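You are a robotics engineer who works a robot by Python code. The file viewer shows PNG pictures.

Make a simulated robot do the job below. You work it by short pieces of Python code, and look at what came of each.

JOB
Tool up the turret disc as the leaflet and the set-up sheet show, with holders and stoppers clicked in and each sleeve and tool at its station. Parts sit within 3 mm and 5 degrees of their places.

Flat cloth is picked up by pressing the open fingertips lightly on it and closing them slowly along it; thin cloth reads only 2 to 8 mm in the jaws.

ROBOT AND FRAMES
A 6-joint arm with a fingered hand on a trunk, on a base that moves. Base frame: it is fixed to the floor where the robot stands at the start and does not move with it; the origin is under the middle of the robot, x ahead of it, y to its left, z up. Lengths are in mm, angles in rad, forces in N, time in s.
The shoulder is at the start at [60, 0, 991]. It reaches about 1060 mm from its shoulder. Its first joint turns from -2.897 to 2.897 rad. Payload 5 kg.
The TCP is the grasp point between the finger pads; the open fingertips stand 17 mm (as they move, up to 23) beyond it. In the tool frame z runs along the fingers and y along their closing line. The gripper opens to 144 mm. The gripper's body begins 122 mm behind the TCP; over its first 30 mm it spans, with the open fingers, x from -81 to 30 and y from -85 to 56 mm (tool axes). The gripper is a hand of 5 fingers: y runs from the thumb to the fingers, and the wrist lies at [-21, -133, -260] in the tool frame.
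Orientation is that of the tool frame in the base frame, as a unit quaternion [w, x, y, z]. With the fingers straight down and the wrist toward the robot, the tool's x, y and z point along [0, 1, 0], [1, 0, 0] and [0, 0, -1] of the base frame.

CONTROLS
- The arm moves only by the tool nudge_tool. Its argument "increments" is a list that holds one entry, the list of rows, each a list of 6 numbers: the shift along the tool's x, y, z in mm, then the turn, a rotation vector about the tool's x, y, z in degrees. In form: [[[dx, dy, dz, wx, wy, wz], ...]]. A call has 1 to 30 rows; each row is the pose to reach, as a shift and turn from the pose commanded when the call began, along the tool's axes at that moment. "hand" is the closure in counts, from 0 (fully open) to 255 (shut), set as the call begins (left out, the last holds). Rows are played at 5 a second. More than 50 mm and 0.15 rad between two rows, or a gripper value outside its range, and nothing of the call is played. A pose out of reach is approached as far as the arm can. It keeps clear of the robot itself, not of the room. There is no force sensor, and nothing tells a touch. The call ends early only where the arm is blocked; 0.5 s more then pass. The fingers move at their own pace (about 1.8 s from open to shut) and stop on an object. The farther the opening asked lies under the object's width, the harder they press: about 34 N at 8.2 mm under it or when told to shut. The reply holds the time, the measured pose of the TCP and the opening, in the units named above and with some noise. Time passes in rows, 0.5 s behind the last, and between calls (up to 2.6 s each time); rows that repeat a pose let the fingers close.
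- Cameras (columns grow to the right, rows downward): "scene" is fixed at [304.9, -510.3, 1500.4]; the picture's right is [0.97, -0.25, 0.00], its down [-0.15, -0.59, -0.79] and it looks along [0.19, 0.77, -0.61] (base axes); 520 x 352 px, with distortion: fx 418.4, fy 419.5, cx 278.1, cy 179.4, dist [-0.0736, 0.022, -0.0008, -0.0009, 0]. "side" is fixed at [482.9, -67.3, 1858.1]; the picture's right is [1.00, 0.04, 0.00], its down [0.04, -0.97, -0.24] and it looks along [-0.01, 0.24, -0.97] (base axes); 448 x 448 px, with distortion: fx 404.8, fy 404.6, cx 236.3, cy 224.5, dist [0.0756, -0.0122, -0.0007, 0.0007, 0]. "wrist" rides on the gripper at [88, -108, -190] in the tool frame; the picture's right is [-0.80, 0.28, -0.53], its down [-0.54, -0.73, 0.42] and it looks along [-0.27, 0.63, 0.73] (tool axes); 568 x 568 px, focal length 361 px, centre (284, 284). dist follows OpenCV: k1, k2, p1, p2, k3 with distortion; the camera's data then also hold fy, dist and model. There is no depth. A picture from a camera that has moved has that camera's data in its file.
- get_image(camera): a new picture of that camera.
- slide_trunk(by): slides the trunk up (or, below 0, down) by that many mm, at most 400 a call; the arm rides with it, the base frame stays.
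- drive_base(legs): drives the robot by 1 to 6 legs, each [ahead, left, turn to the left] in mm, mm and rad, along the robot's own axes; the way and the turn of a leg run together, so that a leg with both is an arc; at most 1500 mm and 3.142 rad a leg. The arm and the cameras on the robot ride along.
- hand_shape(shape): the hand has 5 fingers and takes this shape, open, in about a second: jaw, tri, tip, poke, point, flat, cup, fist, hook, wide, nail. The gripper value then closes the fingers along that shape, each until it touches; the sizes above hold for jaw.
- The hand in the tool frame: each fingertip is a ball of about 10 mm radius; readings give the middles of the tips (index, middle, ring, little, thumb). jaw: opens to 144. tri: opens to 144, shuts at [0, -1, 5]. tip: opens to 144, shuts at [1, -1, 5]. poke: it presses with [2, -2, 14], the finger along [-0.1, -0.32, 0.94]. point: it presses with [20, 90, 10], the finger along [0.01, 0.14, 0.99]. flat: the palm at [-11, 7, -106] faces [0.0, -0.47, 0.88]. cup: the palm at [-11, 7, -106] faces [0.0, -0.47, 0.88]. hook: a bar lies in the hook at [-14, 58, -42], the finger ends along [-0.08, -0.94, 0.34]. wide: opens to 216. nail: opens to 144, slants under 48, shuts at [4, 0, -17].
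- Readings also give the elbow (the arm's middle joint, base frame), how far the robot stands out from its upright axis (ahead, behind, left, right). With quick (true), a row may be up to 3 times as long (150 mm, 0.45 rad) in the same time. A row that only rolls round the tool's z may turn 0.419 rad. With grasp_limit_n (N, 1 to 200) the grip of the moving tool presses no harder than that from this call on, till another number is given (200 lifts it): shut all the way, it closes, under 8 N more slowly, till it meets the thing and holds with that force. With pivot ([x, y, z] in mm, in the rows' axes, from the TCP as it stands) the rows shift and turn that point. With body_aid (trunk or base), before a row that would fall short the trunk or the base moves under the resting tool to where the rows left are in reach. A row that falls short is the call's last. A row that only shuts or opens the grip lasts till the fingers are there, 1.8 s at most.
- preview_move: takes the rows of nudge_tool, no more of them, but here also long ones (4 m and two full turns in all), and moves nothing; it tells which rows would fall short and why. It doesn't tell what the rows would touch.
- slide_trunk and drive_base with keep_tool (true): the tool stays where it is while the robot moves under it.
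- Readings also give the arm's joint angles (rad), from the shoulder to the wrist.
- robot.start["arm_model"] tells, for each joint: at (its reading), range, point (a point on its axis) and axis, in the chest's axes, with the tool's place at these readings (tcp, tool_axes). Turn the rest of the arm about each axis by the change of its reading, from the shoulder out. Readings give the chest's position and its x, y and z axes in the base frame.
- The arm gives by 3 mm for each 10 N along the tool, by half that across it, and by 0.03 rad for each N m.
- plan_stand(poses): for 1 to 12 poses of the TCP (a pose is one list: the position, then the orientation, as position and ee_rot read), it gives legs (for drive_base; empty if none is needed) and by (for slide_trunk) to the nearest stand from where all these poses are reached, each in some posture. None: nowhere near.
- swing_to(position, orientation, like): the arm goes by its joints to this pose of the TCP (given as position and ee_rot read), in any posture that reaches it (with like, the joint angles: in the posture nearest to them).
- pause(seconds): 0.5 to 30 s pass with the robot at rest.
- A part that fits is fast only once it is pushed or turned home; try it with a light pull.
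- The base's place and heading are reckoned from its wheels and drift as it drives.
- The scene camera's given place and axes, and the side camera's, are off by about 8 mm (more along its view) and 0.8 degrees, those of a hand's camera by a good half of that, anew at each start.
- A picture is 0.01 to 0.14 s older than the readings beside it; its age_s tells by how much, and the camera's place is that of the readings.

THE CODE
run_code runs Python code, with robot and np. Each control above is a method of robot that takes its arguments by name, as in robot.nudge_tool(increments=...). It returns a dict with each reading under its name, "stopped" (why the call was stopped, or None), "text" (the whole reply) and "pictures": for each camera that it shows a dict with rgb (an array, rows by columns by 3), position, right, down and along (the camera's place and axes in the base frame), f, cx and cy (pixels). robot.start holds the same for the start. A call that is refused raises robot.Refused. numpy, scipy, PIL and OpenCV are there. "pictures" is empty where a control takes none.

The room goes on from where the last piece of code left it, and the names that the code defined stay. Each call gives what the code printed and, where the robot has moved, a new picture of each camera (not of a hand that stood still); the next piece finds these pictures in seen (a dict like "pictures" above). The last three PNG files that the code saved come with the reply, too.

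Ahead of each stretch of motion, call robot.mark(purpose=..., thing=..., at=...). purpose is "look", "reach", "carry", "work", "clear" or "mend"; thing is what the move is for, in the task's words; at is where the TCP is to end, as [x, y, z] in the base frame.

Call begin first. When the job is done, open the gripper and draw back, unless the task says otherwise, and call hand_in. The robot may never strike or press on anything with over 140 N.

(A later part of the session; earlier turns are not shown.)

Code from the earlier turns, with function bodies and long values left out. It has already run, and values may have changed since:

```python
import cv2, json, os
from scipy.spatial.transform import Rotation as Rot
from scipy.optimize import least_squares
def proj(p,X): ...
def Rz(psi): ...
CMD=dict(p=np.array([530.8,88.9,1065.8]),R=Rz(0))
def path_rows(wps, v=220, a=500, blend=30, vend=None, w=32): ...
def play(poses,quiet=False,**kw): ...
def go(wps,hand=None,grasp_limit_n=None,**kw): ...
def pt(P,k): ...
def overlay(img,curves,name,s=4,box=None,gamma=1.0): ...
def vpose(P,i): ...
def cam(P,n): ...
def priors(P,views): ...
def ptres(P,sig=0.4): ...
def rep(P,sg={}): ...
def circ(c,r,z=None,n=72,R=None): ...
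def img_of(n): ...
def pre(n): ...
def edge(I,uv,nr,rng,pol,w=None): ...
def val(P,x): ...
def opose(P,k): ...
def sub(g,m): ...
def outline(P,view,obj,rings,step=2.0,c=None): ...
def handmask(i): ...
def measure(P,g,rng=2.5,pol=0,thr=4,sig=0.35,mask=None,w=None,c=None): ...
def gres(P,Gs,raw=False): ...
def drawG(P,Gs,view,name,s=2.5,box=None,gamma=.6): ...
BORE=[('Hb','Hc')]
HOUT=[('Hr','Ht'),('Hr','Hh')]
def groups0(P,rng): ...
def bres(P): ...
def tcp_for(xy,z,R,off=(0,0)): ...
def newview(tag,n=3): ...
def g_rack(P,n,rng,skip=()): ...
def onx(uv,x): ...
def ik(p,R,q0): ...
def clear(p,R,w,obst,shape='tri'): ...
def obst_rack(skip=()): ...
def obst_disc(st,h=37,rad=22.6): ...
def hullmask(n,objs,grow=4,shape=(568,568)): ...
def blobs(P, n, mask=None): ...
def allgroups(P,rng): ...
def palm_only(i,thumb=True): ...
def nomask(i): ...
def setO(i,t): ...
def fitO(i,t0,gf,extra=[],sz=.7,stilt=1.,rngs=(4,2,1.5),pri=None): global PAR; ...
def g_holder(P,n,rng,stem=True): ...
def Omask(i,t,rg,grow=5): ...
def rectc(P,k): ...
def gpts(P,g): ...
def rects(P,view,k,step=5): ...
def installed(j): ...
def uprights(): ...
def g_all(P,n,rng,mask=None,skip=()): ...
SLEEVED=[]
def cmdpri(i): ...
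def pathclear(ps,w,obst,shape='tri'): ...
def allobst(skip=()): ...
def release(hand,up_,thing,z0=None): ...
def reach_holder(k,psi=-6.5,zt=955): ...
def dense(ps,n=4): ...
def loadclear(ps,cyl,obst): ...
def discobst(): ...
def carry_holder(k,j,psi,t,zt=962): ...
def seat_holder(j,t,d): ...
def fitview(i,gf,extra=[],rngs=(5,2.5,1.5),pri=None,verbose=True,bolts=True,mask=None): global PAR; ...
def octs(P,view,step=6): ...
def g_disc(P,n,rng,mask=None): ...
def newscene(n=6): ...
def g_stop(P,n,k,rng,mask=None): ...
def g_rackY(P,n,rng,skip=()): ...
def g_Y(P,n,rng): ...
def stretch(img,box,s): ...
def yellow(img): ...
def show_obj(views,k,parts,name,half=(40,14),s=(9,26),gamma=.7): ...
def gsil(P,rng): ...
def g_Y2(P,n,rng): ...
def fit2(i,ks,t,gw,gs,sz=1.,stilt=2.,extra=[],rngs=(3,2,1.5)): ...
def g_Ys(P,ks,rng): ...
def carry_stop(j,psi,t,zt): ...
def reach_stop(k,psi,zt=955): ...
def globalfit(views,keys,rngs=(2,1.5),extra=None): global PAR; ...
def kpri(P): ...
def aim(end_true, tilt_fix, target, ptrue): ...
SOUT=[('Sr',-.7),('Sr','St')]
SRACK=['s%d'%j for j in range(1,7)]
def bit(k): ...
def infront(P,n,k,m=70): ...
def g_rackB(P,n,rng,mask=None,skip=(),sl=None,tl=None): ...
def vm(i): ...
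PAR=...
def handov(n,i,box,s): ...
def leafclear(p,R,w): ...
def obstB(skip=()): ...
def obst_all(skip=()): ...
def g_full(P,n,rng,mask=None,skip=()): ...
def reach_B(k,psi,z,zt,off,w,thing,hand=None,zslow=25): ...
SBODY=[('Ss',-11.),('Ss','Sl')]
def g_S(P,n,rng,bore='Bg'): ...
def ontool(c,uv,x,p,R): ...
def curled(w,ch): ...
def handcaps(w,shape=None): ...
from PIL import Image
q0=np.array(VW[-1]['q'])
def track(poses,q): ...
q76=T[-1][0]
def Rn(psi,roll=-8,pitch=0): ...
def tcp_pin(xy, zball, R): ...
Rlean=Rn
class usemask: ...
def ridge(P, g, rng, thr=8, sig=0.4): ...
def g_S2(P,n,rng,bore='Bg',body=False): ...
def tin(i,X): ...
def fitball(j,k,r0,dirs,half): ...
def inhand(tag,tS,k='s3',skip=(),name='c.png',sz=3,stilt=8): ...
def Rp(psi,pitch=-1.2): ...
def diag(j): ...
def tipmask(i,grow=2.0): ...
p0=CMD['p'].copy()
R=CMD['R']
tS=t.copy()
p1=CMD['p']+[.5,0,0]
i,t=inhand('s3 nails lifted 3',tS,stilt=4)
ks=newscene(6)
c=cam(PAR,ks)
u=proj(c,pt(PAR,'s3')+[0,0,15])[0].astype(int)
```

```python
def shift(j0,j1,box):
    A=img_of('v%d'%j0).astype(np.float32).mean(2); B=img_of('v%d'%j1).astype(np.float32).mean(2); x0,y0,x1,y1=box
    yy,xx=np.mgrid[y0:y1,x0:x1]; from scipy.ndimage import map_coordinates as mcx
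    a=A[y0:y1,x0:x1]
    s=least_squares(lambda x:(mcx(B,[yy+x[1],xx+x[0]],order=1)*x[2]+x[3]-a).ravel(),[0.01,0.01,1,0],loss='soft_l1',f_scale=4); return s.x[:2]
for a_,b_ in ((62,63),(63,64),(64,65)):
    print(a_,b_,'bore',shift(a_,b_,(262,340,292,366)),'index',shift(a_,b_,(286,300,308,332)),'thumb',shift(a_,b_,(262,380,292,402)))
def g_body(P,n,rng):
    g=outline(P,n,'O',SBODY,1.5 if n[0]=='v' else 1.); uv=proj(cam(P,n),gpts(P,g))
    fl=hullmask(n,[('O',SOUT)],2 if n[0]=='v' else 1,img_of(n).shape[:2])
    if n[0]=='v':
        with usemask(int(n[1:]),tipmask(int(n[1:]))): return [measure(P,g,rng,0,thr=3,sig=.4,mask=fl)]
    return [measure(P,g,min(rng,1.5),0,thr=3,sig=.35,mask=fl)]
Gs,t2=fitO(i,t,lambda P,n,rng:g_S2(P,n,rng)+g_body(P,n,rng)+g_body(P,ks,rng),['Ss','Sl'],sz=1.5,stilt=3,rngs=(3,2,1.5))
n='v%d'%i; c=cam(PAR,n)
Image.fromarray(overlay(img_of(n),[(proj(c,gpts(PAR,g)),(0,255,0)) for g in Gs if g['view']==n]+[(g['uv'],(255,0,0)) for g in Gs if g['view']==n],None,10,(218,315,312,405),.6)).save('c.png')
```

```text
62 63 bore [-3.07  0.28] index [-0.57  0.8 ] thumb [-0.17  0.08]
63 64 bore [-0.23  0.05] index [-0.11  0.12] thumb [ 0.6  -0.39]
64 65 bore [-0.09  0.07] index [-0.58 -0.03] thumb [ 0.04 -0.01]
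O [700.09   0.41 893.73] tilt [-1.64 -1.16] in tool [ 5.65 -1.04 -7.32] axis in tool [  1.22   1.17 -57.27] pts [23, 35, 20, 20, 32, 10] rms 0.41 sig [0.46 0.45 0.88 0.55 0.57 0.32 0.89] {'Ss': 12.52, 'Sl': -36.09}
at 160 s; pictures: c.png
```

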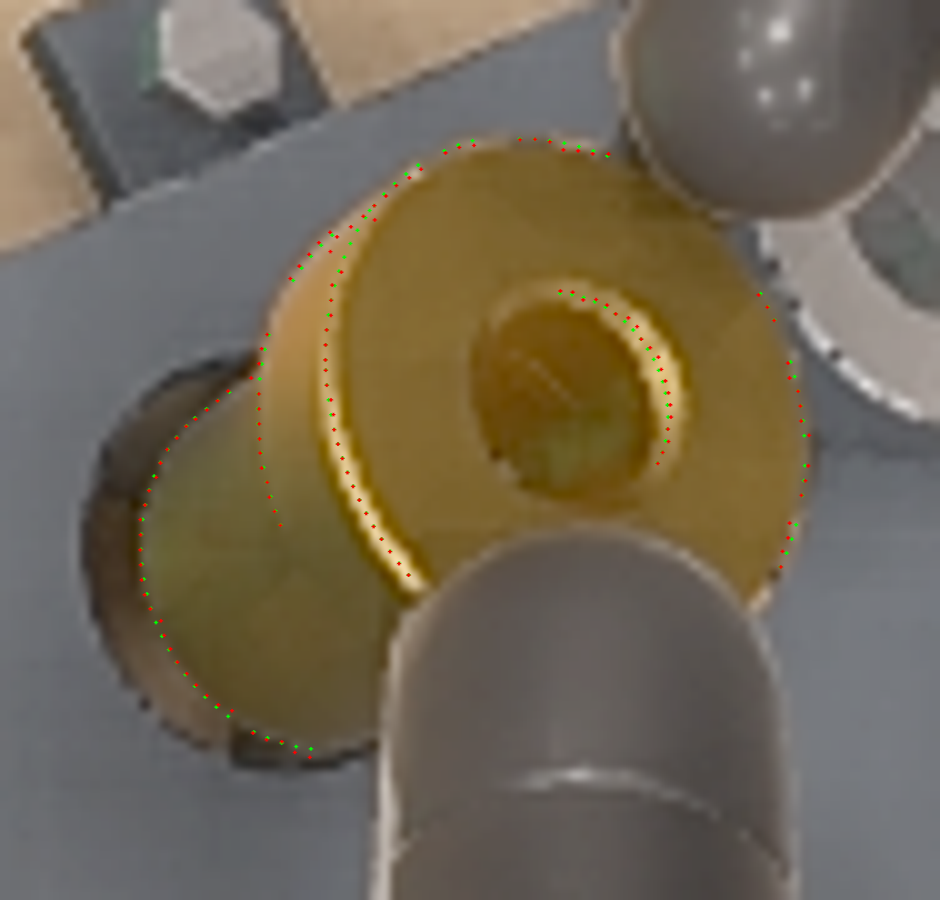

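View /workdir/runs/start0/c.png

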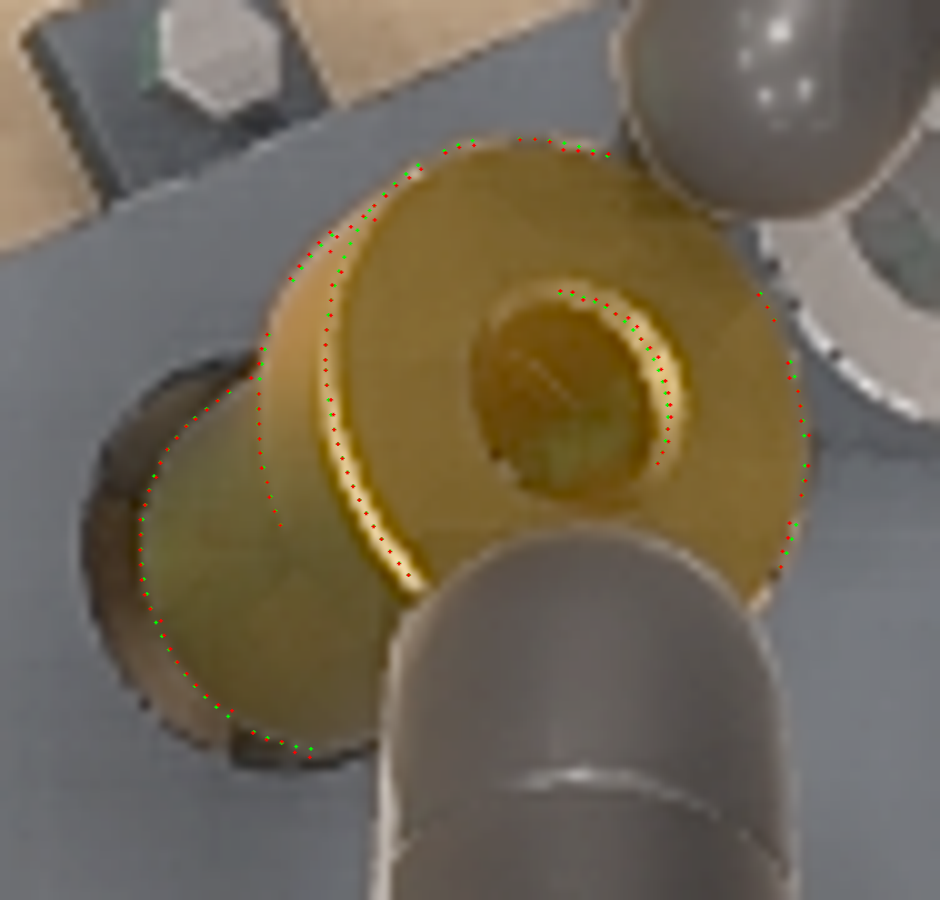

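```python
SRACK.remove('s3')
def hand_obj(i):
    p,Rv=vpose(PAR,i); c,Ro=opose(PAR,'O'); return Rv.T@(c-p),Rv.T@Ro[:,2]
def upright_R(psi,ax):
    # hand orientation near yaw psi that holds the in-hand axis ax vertical
    R=Rz(psi); v=R@ax; w_=np.cross(v,[0,0,1.]); return Rot.from_rotvec(w_/max(np.linalg.norm(w_),1e-9)*np.arcsin(np.linalg.norm(w_))).as_matrix()@R
tS,aS=hand_obj(i)
def carry_S(j,psi,tS,aS,thing,gap=6,ztr=966,L=37.5,v=200):
    R=upright_R(psi,aS); K=pt(PAR,'K%d'%j); top=np.r_[K[:2],PAR['zK']+gap+L]; tg=top-R@tS-[.4,-.4,-.3]
    a=CMD['p']; ps=path_rows([(np.r_[a[:2],ztr],CMD['R'],130),(np.r_[tg[:2],ztr],R),(tg,R,70)],v=v,a=420,blend=40)
    ob=obst_all(); ob.update(discobst())
    lc=loadclear(ps[2:],[(12.5+6,L+tS[2])],{k:x for k,x in ob.items()}); hc=pathclear(dense(ps),26,ob)
    print('rows',len(ps),'load',lc,'hand',hc,'leaf',min(leafclear(p,R_,26) for p,R_ in ps)); assert lc[0]>3 and hc[0]>3
    robot.mark(purpose='carry',thing=thing,at=[float(x) for x in tg-[0,0,gap+L-10]])
    return play(ps)
r=carry_S(1,74,tS,aS,'gold sleeve')
def over_S(j,tS,tag,gf=None,scene=True,stilt=3,sz=1.):
    i=newview(tag,4); m=Omask(i,tS,SOUT+SBODY)
    fitview(i,lambda P,n,rng:g_full(P,n,rng,m),pri=cmdpri(i),mask=m)
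    ks=newscene(6) if scene else None; gf=gf or g_S2
    Gs,t=fitO(i,tS,lambda P,n,rng:gf(P,n,rng)+g_body(P,n,rng),[],sz=sz,stilt=stilt,rngs=(3,2,1.5))
    c,Ro=opose(PAR,'O'); e=c+Ro[:,2]*PAR['Sl']; K=pt(PAR,'K%d'%j); print('end',e,'- K',e-np.r_[K[:2],PAR['zK']])
    n='v%d'%i; cm=cam(PAR,n)
    kk=[(proj(cm,gpts(PAR,outline(PAR,n,'K%d'%j,rg,2))),(0,255,255)) for rg in (BORE,HOUT)]
    ims=[overlay(img_of(n),[(proj(cm,gpts(PAR,g)),(0,255,0)) for g in Gs]+[(g['uv'],(255,0,0)) for g in Gs]+kk,None,7,(190,305,320,435),.55)]
    if ks:
        cs=cam(PAR,ks); u=proj(cs,e+[0,0,10])[0].astype(int)
        ims.append(cv2.resize(overlay(img_of(ks),[(proj(cs,gpts(PAR,outline(PAR,ks,'O',rg,1))),(0,255,0)) for rg in (SOUT,SBODY)]+[(proj(cs,gpts(PAR,outline(PAR,ks,'K%d'%j,BORE,1))),(0,255,255))],None,20,(u[0]-23,u[1]-23,u[0]+23,u[1]+23),.6),(910,910)))
    Image.fromarray(np.hstack(ims)).save('c.png'); return i,t,e,ks
i,t,e,ks=over_S(1,tS,'s3 over K1')
```

```text
rows 12 load (5.5, 'st1') hand (20.2, 't2b') leaf 198.9
t 162.8 pos [485.4, 162.9, 956.7] err [2.   0.15 0.18] rot err [ 0.03 -0.14  0.01] w 20.8 stopped None chest [1.0, 1.5, 990.6]
  tips [[2.8, 20.7, -14.4], [-11.4, -3.3, -83.5], [-36.4, -5.7, -92.8], [-52.8, -7.0, -100.4], [3.4, -24.2, -16.8]] q [-0.052, -0.051, 0.0, 2.044, 0.401, 1.243, -1.927]
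view 66 cam in tool [  88.37 -107.9  -189.21] [-0.7961, 0.2862, -0.5331, -0.5439, -0.7247, 0.4231, -0.2653, 0.6268, 0.7327]
v66 pts 576 bolts 0 0.00 rms 0.24 true [484.54 163.11 956.82] -cmd [1.14 0.36 0.3 ] [-0.15 -0.17  0.03] -read [-0.86  0.21  0.12] -camder [-0.19 -0.    1.11] sig [0.05 0.05 0.1  0.02 0.02 0.01]
O [478.29 163.39 965.27] tilt [-0.65 -2.02] in tool [ 6.24 -1.29 -8.37] axis in tool [  3.14   1.15 -57.2 ] pts [28, 35, 21, 28, 29] rms 0.26 sig [0.29 0.29 0.56 0.36 0.26] {}
end [479.56 162.98 929.21] - K [1.36 0.26 9.07]
at 163 s; pictures: scene, wrist, side, c.png
```

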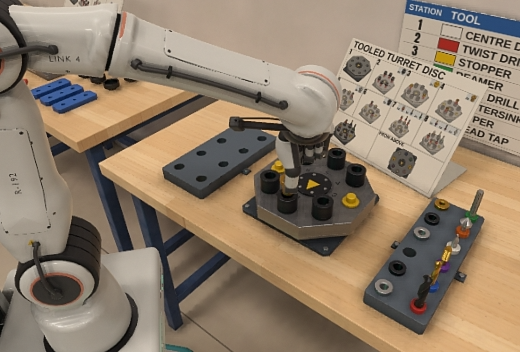

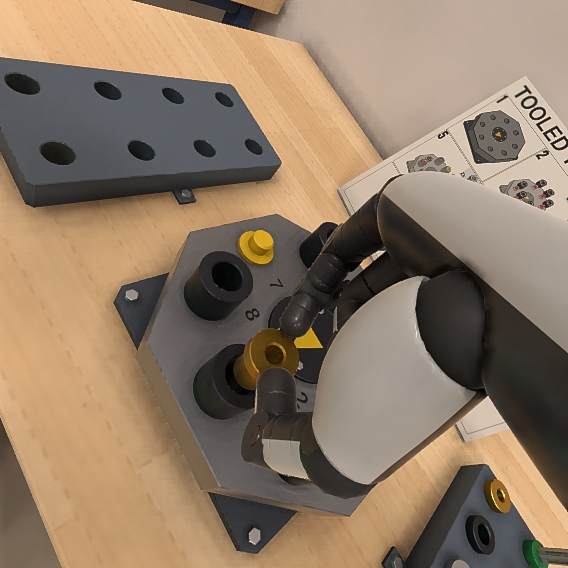

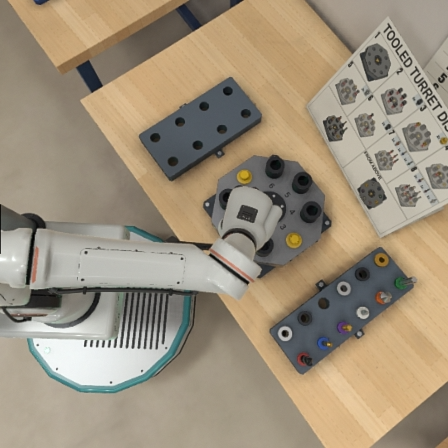

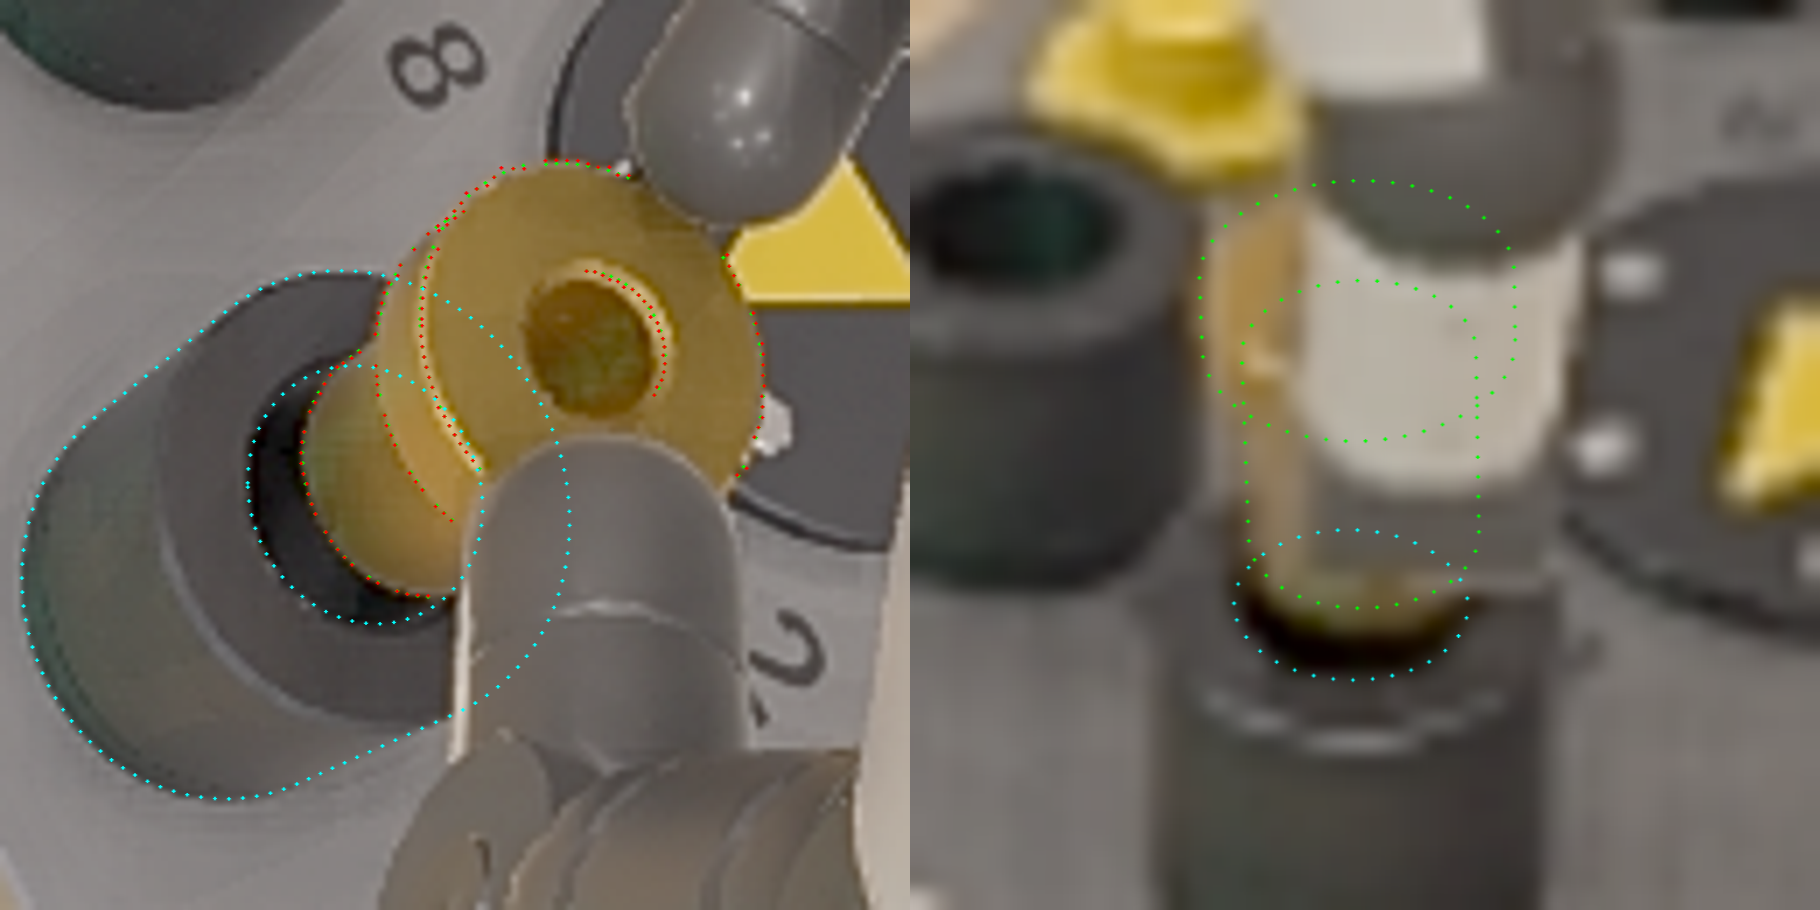

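```python
n='v%d'%i
def g_end(P,n,rng,lim=.5):
    g=outline(P,n,'O',[('Ss','Sl')],.7); return [measure(P,sub(g,g['nr'][:,1]>lim),min(rng,2.5),-1,thr=3,sig=.3)]
for st in (3,):
  for ex in (['Sl'],['Sl','Ss']):
    PAR['Sl']=-37.5; PAR['Ss']=12.4
    Gs,t2=fitO(i,t,lambda P,n,rng:g_S2(P,n,rng)+g_body(P,n,rng)+g_end(P,ks,rng),ex,sz=1.,stilt=st,rngs=(3,2.5,1.5))
    c,Ro=opose(PAR,'O'); e=c+Ro[:,2]*PAR['Sl']; K=pt(PAR,'K1'); print('end - K',e-np.r_[K[:2],PAR['zK']],[round(float(x.mean()),2) for x in gres(PAR,Gs,True)])
cs=cam(PAR,ks); u=proj(cs,e+[0,0,3])[0].astype(int)
g=outline(PAR,ks,'K1',BORE,.7); gb=measure(PAR,sub(g,g['nr'][:,1]>.5),1.5,1,thr=3); print('K1 bore resid',gres(PAR,[gb],True)[0].mean())
Image.fromarray(np.hstack([overlay(img_of(ks),[(proj(cs,gpts(PAR,Gs[-1])),(0,255,0)),(Gs[-1]['uv'],(255,0,0)),(proj(cs,gpts(PAR,gb)),(0,255,255)),(gb['uv'],(255,0,0))],None,30,(u[0]-14,u[1]-14,u[0]+14,u[1]+14),g_) for g_ in (1.,.5)])).save('c.png')
```

```text
O [478.91 163.94 964.13] tilt [ 0.18 -2.77] in tool [ 5.77 -0.61 -7.22] axis in tool [  3.63   0.14 -57.18] pts [24, 36, 21, 25, 26, 14] rms 0.30 sig [0.27 0.28 0.51 0.46 0.36 0.55] {'Sl': -38.22}
end - K [2.56 1.34 5.82] [-0.11, 0.03, 0.14, -0.24, 0.05, -0.17]
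O [478.9  163.93 964.14] tilt [ 0.21 -2.73] in tool [ 5.78 -0.62 -7.23] axis in tool [  3.58   0.12 -57.19] pts [28, 36, 21, 27, 30, 16] rms 0.30 sig [0.29 0.3  0.55 0.44 0.43 0.68 0.32] {'Sl': -38.38, 'Ss': 12.31}
end - K [2.53 1.35 5.66] [-0.1, 0.03, 0.13, -0.24, 0.04, -0.15]
K1 bore resid 0.096565963473827
at 163 s; pictures: c.png
```

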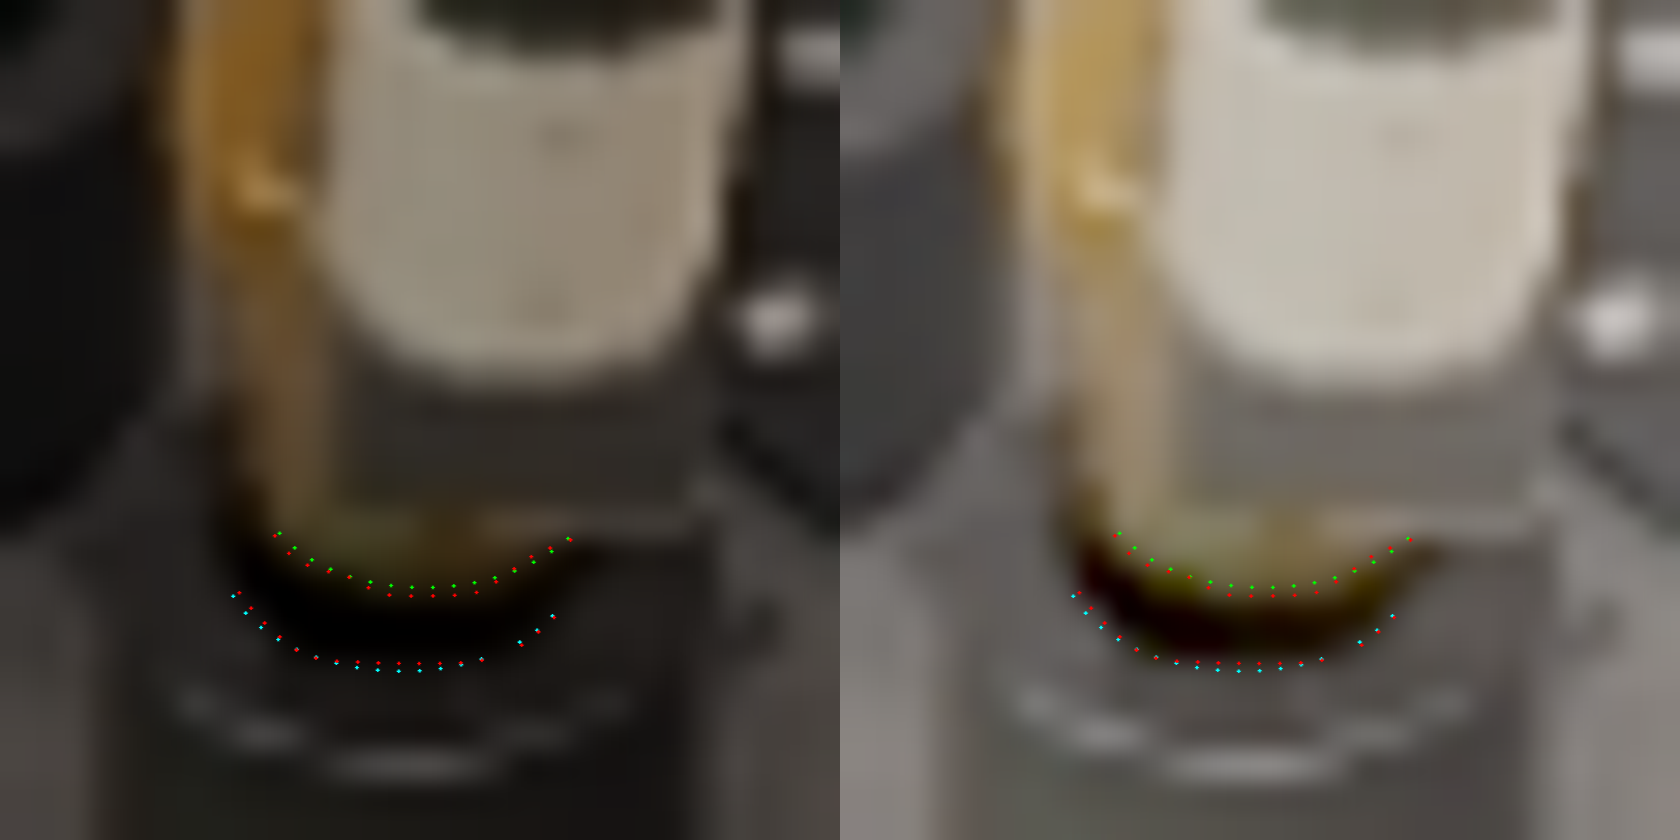

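View /workdir/runs/start0/c.png

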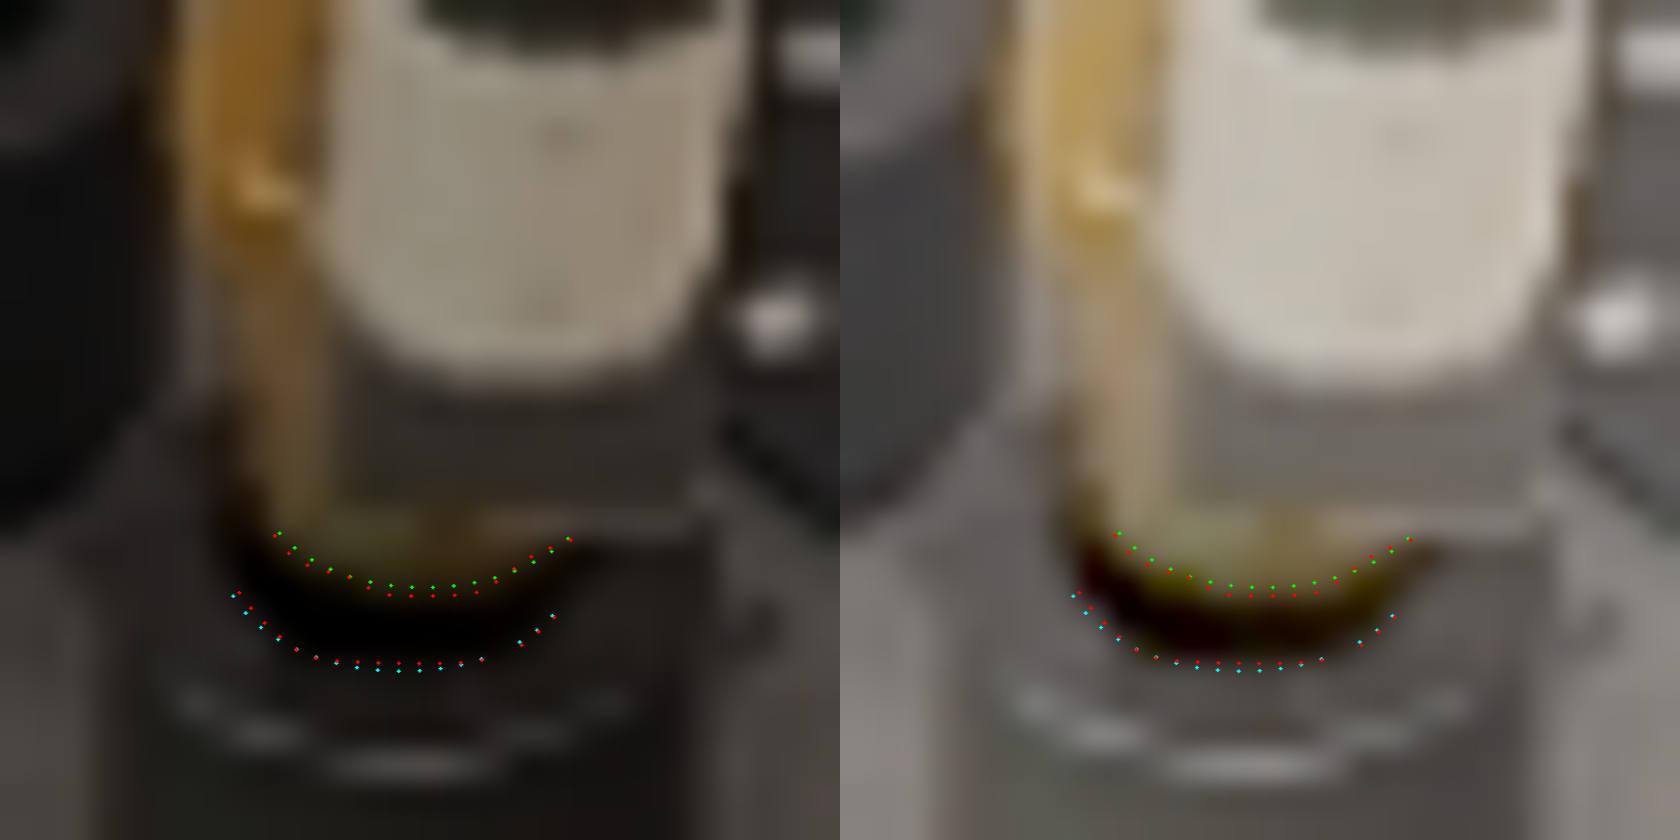

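```python
PAR['Sl']=-37.6; PAR['Ss']=12.35
K=pt(PAR,'K1'); KT=np.r_[K[:2],PAR['zK']]; p,Rv=vpose(PAR,i); e=KT+[2.1,.9,7.0]
p1,R1=aim(e,(0,2.5),KT+[0,0,3],p); p2=p1-[0,0,8]
ps=[((CMD['p']+p1)/2+[0,0,.5],Rot.from_rotvec(.5*Rot.from_matrix(R1@CMD['R'].T).as_rotvec()).as_matrix()@CMD['R']),(p1,R1),(p1-[0,0,3.5],R1),(p2,R1)]
r=play(ps)
tS=(t+t2)/2
i,t,e,ks=over_S(1,tS,'s3 in K1 5mm')
```

```text
t 164.1 pos [483.6, 160.3, 942.7] err [ 1.01 -1.55 -1.61] rot err [-0.4   0.09  0.06] w 20.8 stopped None chest [1.1, 1.5, 990.5]
  tips [[2.8, 20.7, -14.4], [-11.4, -3.3, -83.5], [-36.4, -5.7, -92.8], [-52.8, -7.0, -100.4], [3.4, -24.2, -16.8]] q [-0.051, -0.01, 0.0, 2.032, 0.387, 1.258, -1.92]
view 67 cam in tool [  88.39 -108.06 -189.57] [-0.7953, 0.2816, -0.5368, -0.5429, -0.7248, 0.4242, -0.2696, 0.6288, 0.7294]
v67 pts 523 bolts 0 0.00 rms 0.26 true [483.17 161.79 943.86] -cmd [ 0.58 -0.06 -0.45] [-0.41 -0.12  0.02] -read [-0.43  1.49  1.16] -camder [-0.74  1.28  1.12] sig [0.05 0.05 0.1  0.02 0.02 0.01]
O [478.79 163.49 949.51] tilt [ 1.53 -1.43] in tool [ 5.01  0.43 -5.36] axis in tool [  4.35  -1.74 -57.11] pts [27, 37, 21, 23, 20] rms 0.49 sig [0.32 0.35 0.69 0.43 0.33] {}
end [479.73 164.49 911.94] - K [ 1.53  1.77 -8.2 ]
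at 164 s; pictures: scene, wrist, side, c.png
```

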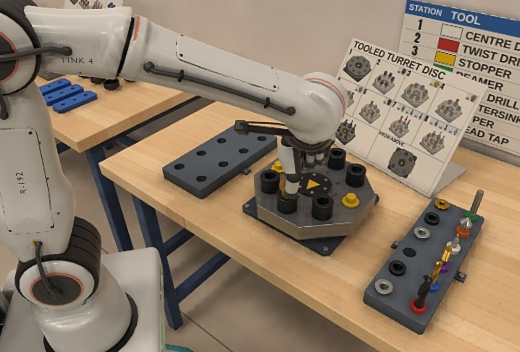

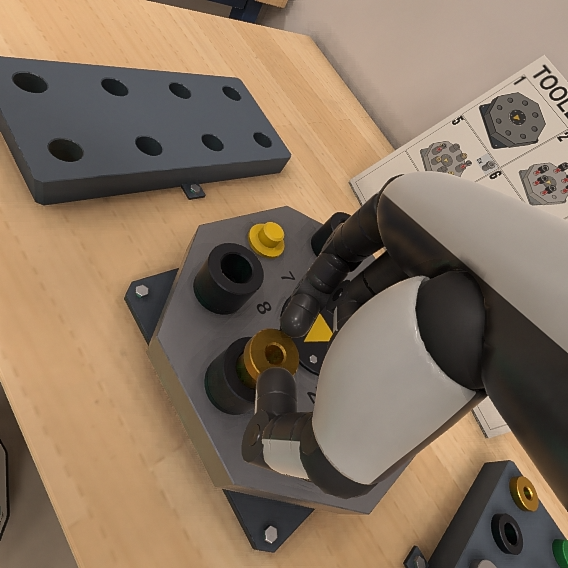

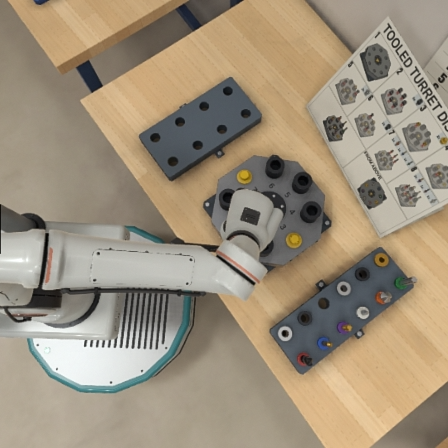

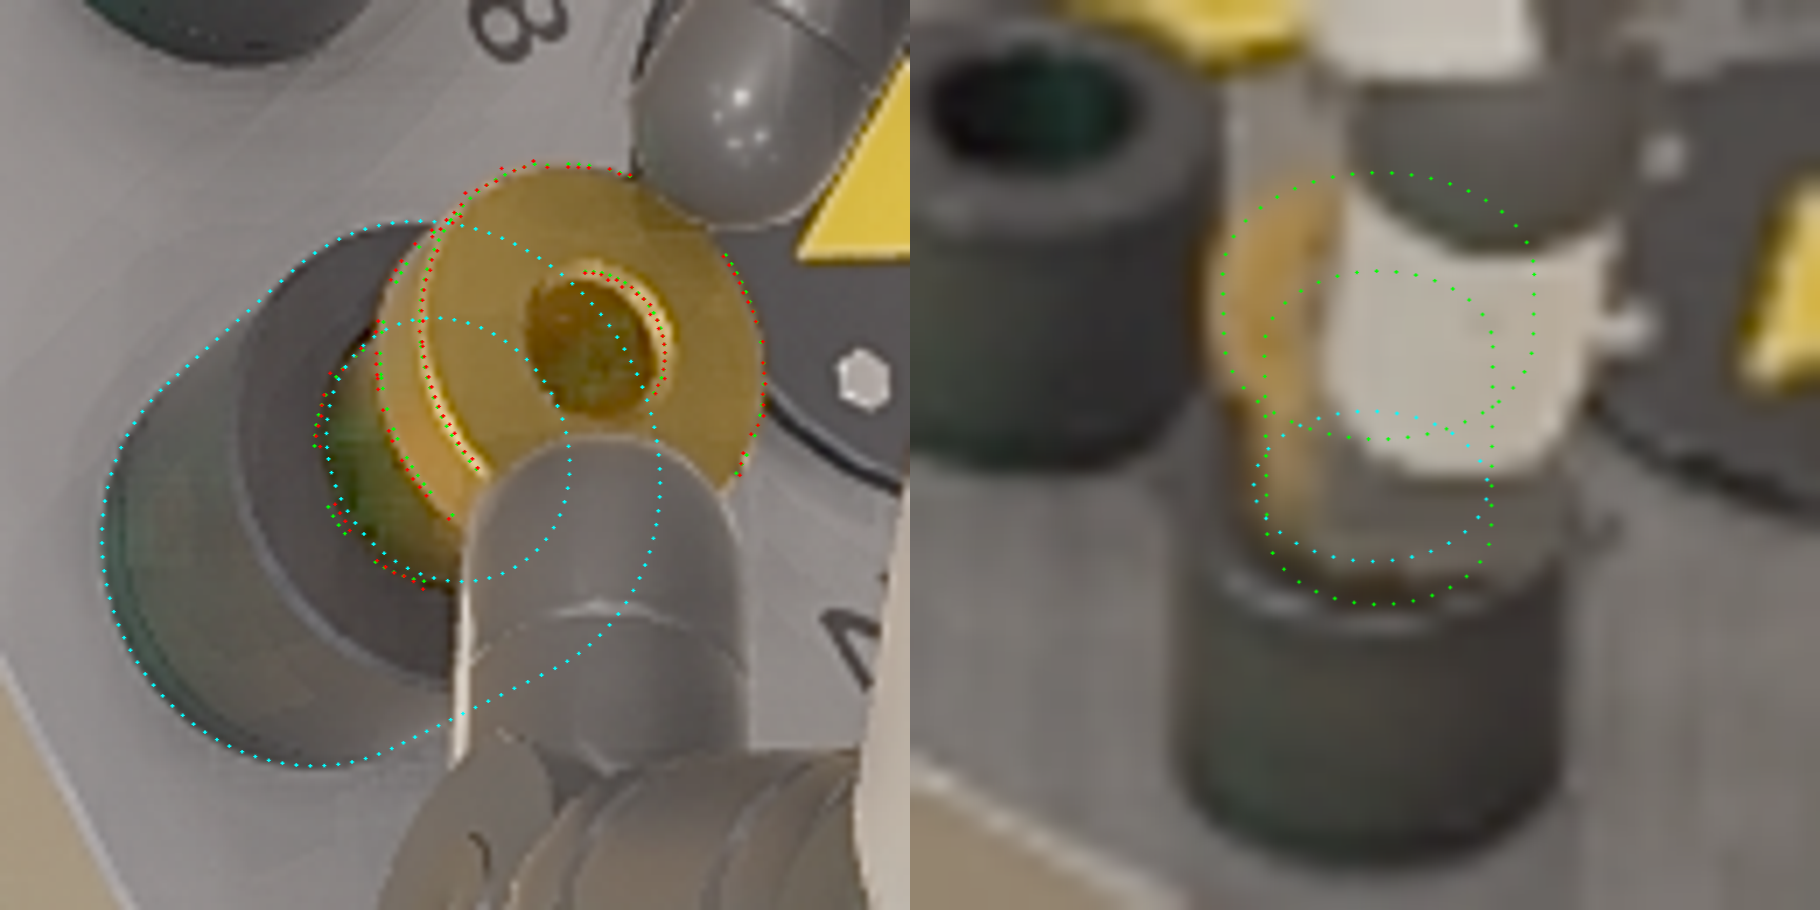

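```python
p,Rv=vpose(PAR,i); top=p+Rv@tS; print(top-KT)
d=np.r_[-(top-KT)[:2]*.7,KT[2]+10.1-.8-top[2]]; print(d)
r=go([(CMD['p']+d,CMD['R'])],v=40,a=200)
def seated_S(j,tS,tag,gf=None):
    i=newview(tag,4); m=Omask(i,tS,SOUT+SBODY)
    fitview(i,lambda P,n,rng:g_full(P,n,rng,m),pri=cmdpri(i),mask=m); K=pt(PAR,'K%d'%j)
    Gs,t=fitO(i,tS,gf or g_S2,[],sz=1.5,stilt=2,rngs=(3,2,1.5),pri=lambda P:(pt(P,'O')-K)[:2]/.35)
    print('top over holder',pt(PAR,'O')-np.r_[K[:2],PAR['zK']]); n='v%d'%i; cm=cam(PAR,n)
    Image.fromarray(overlay(img_of(n),[(proj(cm,gpts(PAR,g)),(0,255,0)) for g in Gs],None,7,(200,305,320,425),.55)).save('c.png'); return i,t
i,t=seated_S(1,tS,'s3 seated K1')
```

```text
[-0.62 -0.34 31.87]
[  0.43   0.24 -22.57]
t 165.2 pos [483.3, 161.8, 922.1] err [ 0.28 -0.28  0.36] rot err [-0.17  0.05  0.05] w 20.9 stopped None chest [0.9, 1.5, 990.7]
  tips [[3.3, 20.5, -14.5], [-11.4, -3.3, -83.5], [-36.4, -5.7, -92.8], [-52.8, -7.0, -100.4], [3.4, -24.2, -16.8]] q [-0.051, 0.012, 0.0, 2.059, 0.424, 1.213, -1.944]
view 68 cam in tool [  87.7  -107.36 -190.7 ] [-0.7965, 0.2826, -0.5345, -0.5414, -0.7269, 0.4225, -0.2691, 0.6259, 0.732]
v68 pts 491 bolts 0 0.00 rms 0.26 true [483.4  162.12 923.42] -cmd [0.38 0.04 1.68] [-0.33 -0.02  0.  ] -read [0.1  0.32 1.32] -camder [-0.7   0.33  0.7 ] sig [0.05 0.05 0.09 0.02 0.02 0.02]
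O [478.19 162.66 931.32] tilt [-0.08  0.86] in tool [ 5.63 -0.9  -7.58] axis in tool [  2.71   0.49 -57.23] pts [19, 36, 20, 24] rms 0.33 sig [0.22 0.24 0.48 0.99 0.68] {}
top over holder [-0.   -0.06 11.19]
at 165 s; pictures: scene, wrist, side, c.png
```

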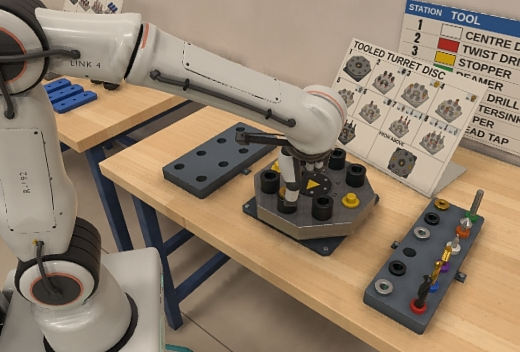

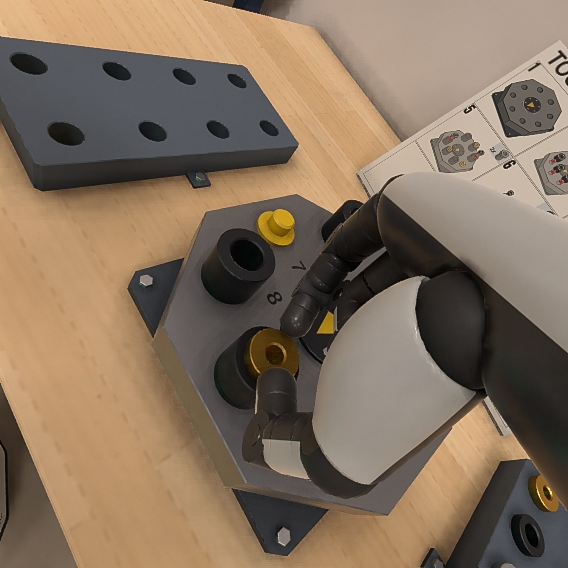

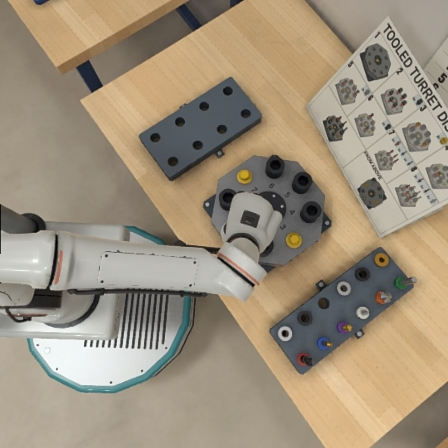

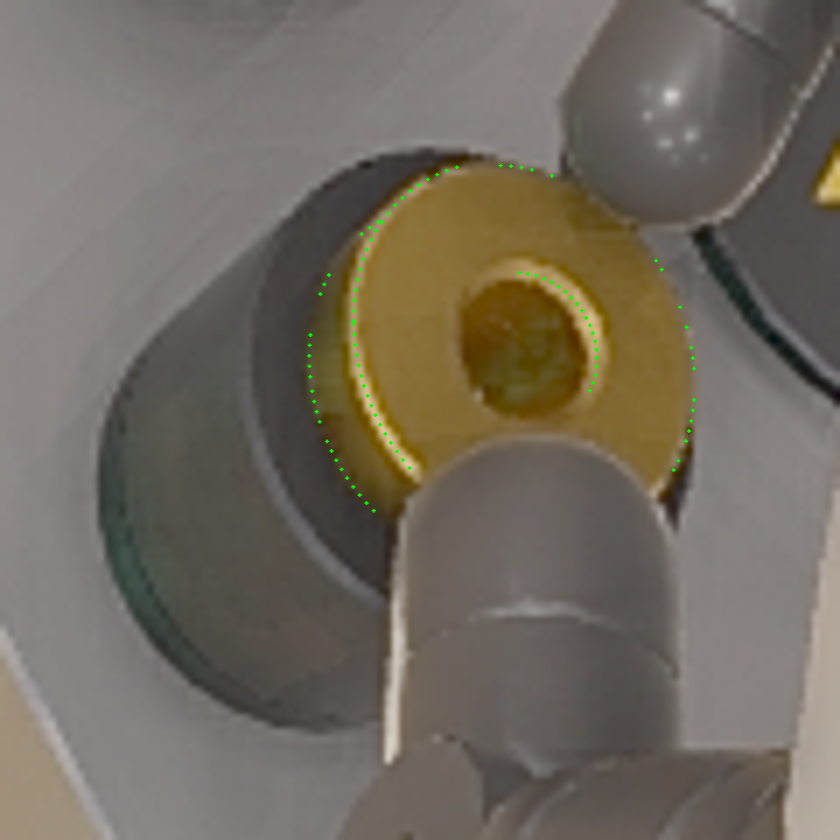

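```python
SLEEVED.append(1)
order=['s6','s1','s4','s2','s5']; keep=list(SRACK)
for k in order:
    out=[]
    for psi in list(range(-40,40,4))+list(range(40,104,4)):
        R=Rz(psi); tg=tcp_for(pt(PAR,k),852.3,R,(4.3,-1))
        cl=min(clear(tg,R,41,obst_all((k,))),clear(tg,R,25,obst_all((k,))))
        if cl[0]>3:
            q,c,s=ik(tg,R,q76 if psi>30 else q0); out.append((psi,cl[0],cl[1],int(leafclear(tg,R,40)),round(s),round(float(q[3]),2)))
    print(k,out); SRACK.remove(k)
SRACK[:]=keep
```

```text
s6 [(-24, 3.4, 't5b', 68, 56, 1.19), (68, 5.5, 's5', 16, 11, 0.34), (72, 8.4, 's5', 16, 0, 0.21), (76, 6.6, 't5b', 17, 0, 0.21), (80, 5.0, 't5b', 18, 0, 0.21), (84, 4.2, 't5b', 20, 0, 0.21), (88, 4.3, 't5b', 23, 0, 0.21), (92, 5.2, 't5b', 25, 0, 0.21), (96, 6.9, 't5b', 28, 0, 0.21), (100, 7.0, 't6b', 28, 0, 0.21)]
s1 [(68, 4.1, 's2', 291, 83, 1.67), (72, 6.8, 's2', 293, 82, 1.63), (76, 9.5, 's2', 291, 81, 1.6), (80, 12.1, 's2', 289, 80, 1.56), (84, 14.6, 's2', 286, 79, 1.52), (88, 16.3, 't2b', 284, 77, 1.49), (92, 12.9, 't1b', 282, 76, 1.45), (96, 8.8, 't1b', 281, 74, 1.42), (100, 4.6, 't1b', 280, 72, 1.39)]
s4 [(-20, 4.5, 't5b', 163, 46, 1.68), (68, 3.9, 's5', 119, 63, 1.18), (72, 6.7, 's5', 121, 61, 1.13), (76, 9.2, 't3b', 122, 58, 1.07), (80, 7.5, 't3b', 124, 56, 1.01), (84, 6.7, 't3b', 127, 52, 0.95), (88, 6.8, 't3b', 126, 48, 0.88), (92, 7.7, 't3b', 124, 44, 0.81), (96, 9.5, 't3b', 121, 38, 0.72), (100, 7.6, 't4', 119, 32, 0.63)]
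s2 [(60, 3.9, 't3b', 230, 79, 1.61), (64, 7.4, 't2b', 232, 79, 1.58), (68, 9.8, 't3b', 234, 78, 1.54), (72, 8.1, 't1b', 236, 77, 1.5), (76, 5.6, 't1b', 237, 76, 1.46), (80, 3.8, 't1b', 234, 75, 1.42), (92, 4.0, 't1b', 227, 69, 1.3), (96, 5.8, 't1b', 225, 67, 1.25), (100, 7.4, 't2', 224, 65, 1.21)]
s5 [(32, 3.9, 't5b', 75, 58, 1.34), (36, 4.9, 't5b', 72, 59, 1.31), (40, 3.6, 't6b', 70, 60, 1.27), (60, 3.2, 't6b', 65, 56, 1.04), (64, 7.5, 't6b', 66, 53, 0.97), (68, 10.4, 't6b', 66, 50, 0.91), (72, 12.3, 't6b', 67, 45, 0.83), (76, 11.0, 't4', 69, 40, 0.75), (80, 9.5, 't4', 70, 34, 0.65), (84, 8.7, 't4', 73, 25, 0.52), (88, 8.6, 't4', 75, 6, 0.28), (92, 9.1, 't4', 76, 0, 0.21), (96, 8.7, 't5b', 73, 0, 0.21), (100, 4.4, 't5b', 70, 0, 0.21)]
at 165 s; pictures: none, as the robot has not moved
```

```python
NP=np.array([4.7,-1.3,-4.5]); ZN=856.8
def reach_S(k,psi,roll,thing,ztr=950,bias=(.6,-.5,-.3)):
    R=Rlean(psi,roll); tg=np.r_[pt(PAR,k)[:2],ZN]-R@NP-np.array(bias); a=CMD['p']
    wps=[(np.r_[tg[:2],max(ztr,a[2])],R),(tg+[0,0,22],R,150),(tg,R,70)]
    if a[2]<ztr-10: wps=[(np.r_[a[:2],ztr],CMD['R'],160)]+wps
    ps=path_rows(wps,blend=35); ob=obst_all((k,)); ob.update(discobst())
    cl=pathclear(dense(ps),42,ob); lf=min(leafclear(p,R_,42) for p,R_ in ps); q,c,s=ik(tg,R,q76)
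    print('rows',len(ps),'clear',cl,'leaf',lf,'q',q,c,round(s)); assert cl[0]>3.5 and lf>8 and c<.1
    robot.mark(purpose='reach',thing=thing,at=[float(x) for x in tg]); r=play(ps)
    i=newview('at '+k,3); Gs=fitview(i,g_full,pri=cmdpri(i)); p,Rv=vpose(PAR,i)
    err=np.r_[pt(PAR,k)[:2],ZN]-(p+Rv@NP); print('to go',err,k,'in tool',tin(i,pt(PAR,k)))
    drawG(PAR,Gs,'v%d'%i,'c.png',6,(190,270,350,440)); return i,err
r=release(179,28,'gold sleeve')
i=newview('after K1',3); fitview(i,lambda P,n,rng:g_full(P,n,rng,hullmask(n,[('K1',[(18.,12.),(18.,0.)])],2)),pri=cmdpri(i))
K=pt(PAR,'K1'); Gs,t=fitO(i,tin(i,np.r_[K[:2],931.2]),g_S2,[],sz=1.5,stilt=2,rngs=(3,2,1.5),pri=lambda P:(pt(P,'O')-K)[:2]/.35)
assert abs(PAR['Oz']-931)<2
i,err=reach_S('s6',73,-5,'gold sleeve')
```

```text
t 167.5 pos [482.7, 163.0, 949.8] err [-0.32  0.92  0.06] rot err [-0.3  -0.04  0.06] w 42.4 stopped None chest [1.0, 1.5, 990.5]
  tips [[2.0, 31.3, -15.6], [-11.6, -5.8, -67.0], [-36.4, -9.8, -79.1], [-52.4, -11.6, -88.8], [2.8, -33.1, -17.3]] q [-0.052, -0.017, 0.0, 2.023, 0.377, 1.271, -1.911]
view 69 cam in tool [  87.01 -107.64 -189.72] [-0.7957, 0.2831, -0.5354, -0.5429, -0.7252, 0.4234, -0.2684, 0.6276, 0.7308]
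v69 pts 527 bolts 0 0.00 rms 0.31 true [483.15 162.32 949.98] -cmd [0.12 0.23 0.24] [-0.42 -0.17 -0.01] -read [ 0.45 -0.68  0.18] -camder [-0.95 -0.72  0.34] sig [0.06 0.06 0.1  0.02 0.02 0.01]
O [478.15 162.76 931.43] tilt [-0.18  0.35] in tool [ 3.83 -1.   18.8 ] axis in tool [  3.05   0.4  -57.22] pts [26, 41, 19, 26] rms 0.41 sig [0.22 0.23 0.55 0.91 0.84] {}
rows 14 clear (8.6, 's5') leaf 15.7 q [ 0.02  1.11  0.    0.55  0.19  1.5  -1.89] 0.0 27
t 171.6 pos [847.1, 112.9, 851.2] err [ 0.56  0.18 -1.83] rot err [-0.18  0.04  0.07] w 42.4 stopped None chest [1.5, -0.1, 993.1]
  tips [[2.0, 31.3, -15.6], [-11.6, -5.8, -67.0], [-36.4, -9.8, -79.1], [-52.4, -11.6, -88.8], [2.8, -33.1, -17.3]] q [0.019, 1.096, 0.0, 0.583, 0.201, 1.482, -1.892]
view 70 cam in tool [  88.23 -107.95 -189.59] [-0.7975, 0.2834, -0.5327, -0.5415, -0.7256, 0.4246, -0.2662, 0.6271, 0.7321]
v70 pts 456 bolts 0 0.00 rms 0.48 true [847.19 112.11 852.  ] -cmd [ 0.65 -0.61 -1.02] [ 0.24 -0.02  0.06] -read [ 0.09 -0.79  0.8 ] -camder [ 0.49 -0.87  1.4 ] sig [0.03 0.03 0.08 0.07 0.05 0.02]
to go [-0.05  0.13  0.72] s6 in tool [  4.15  -1.16 -11.88]
at 172 s; pictures: scene, wrist, side, c.png
```

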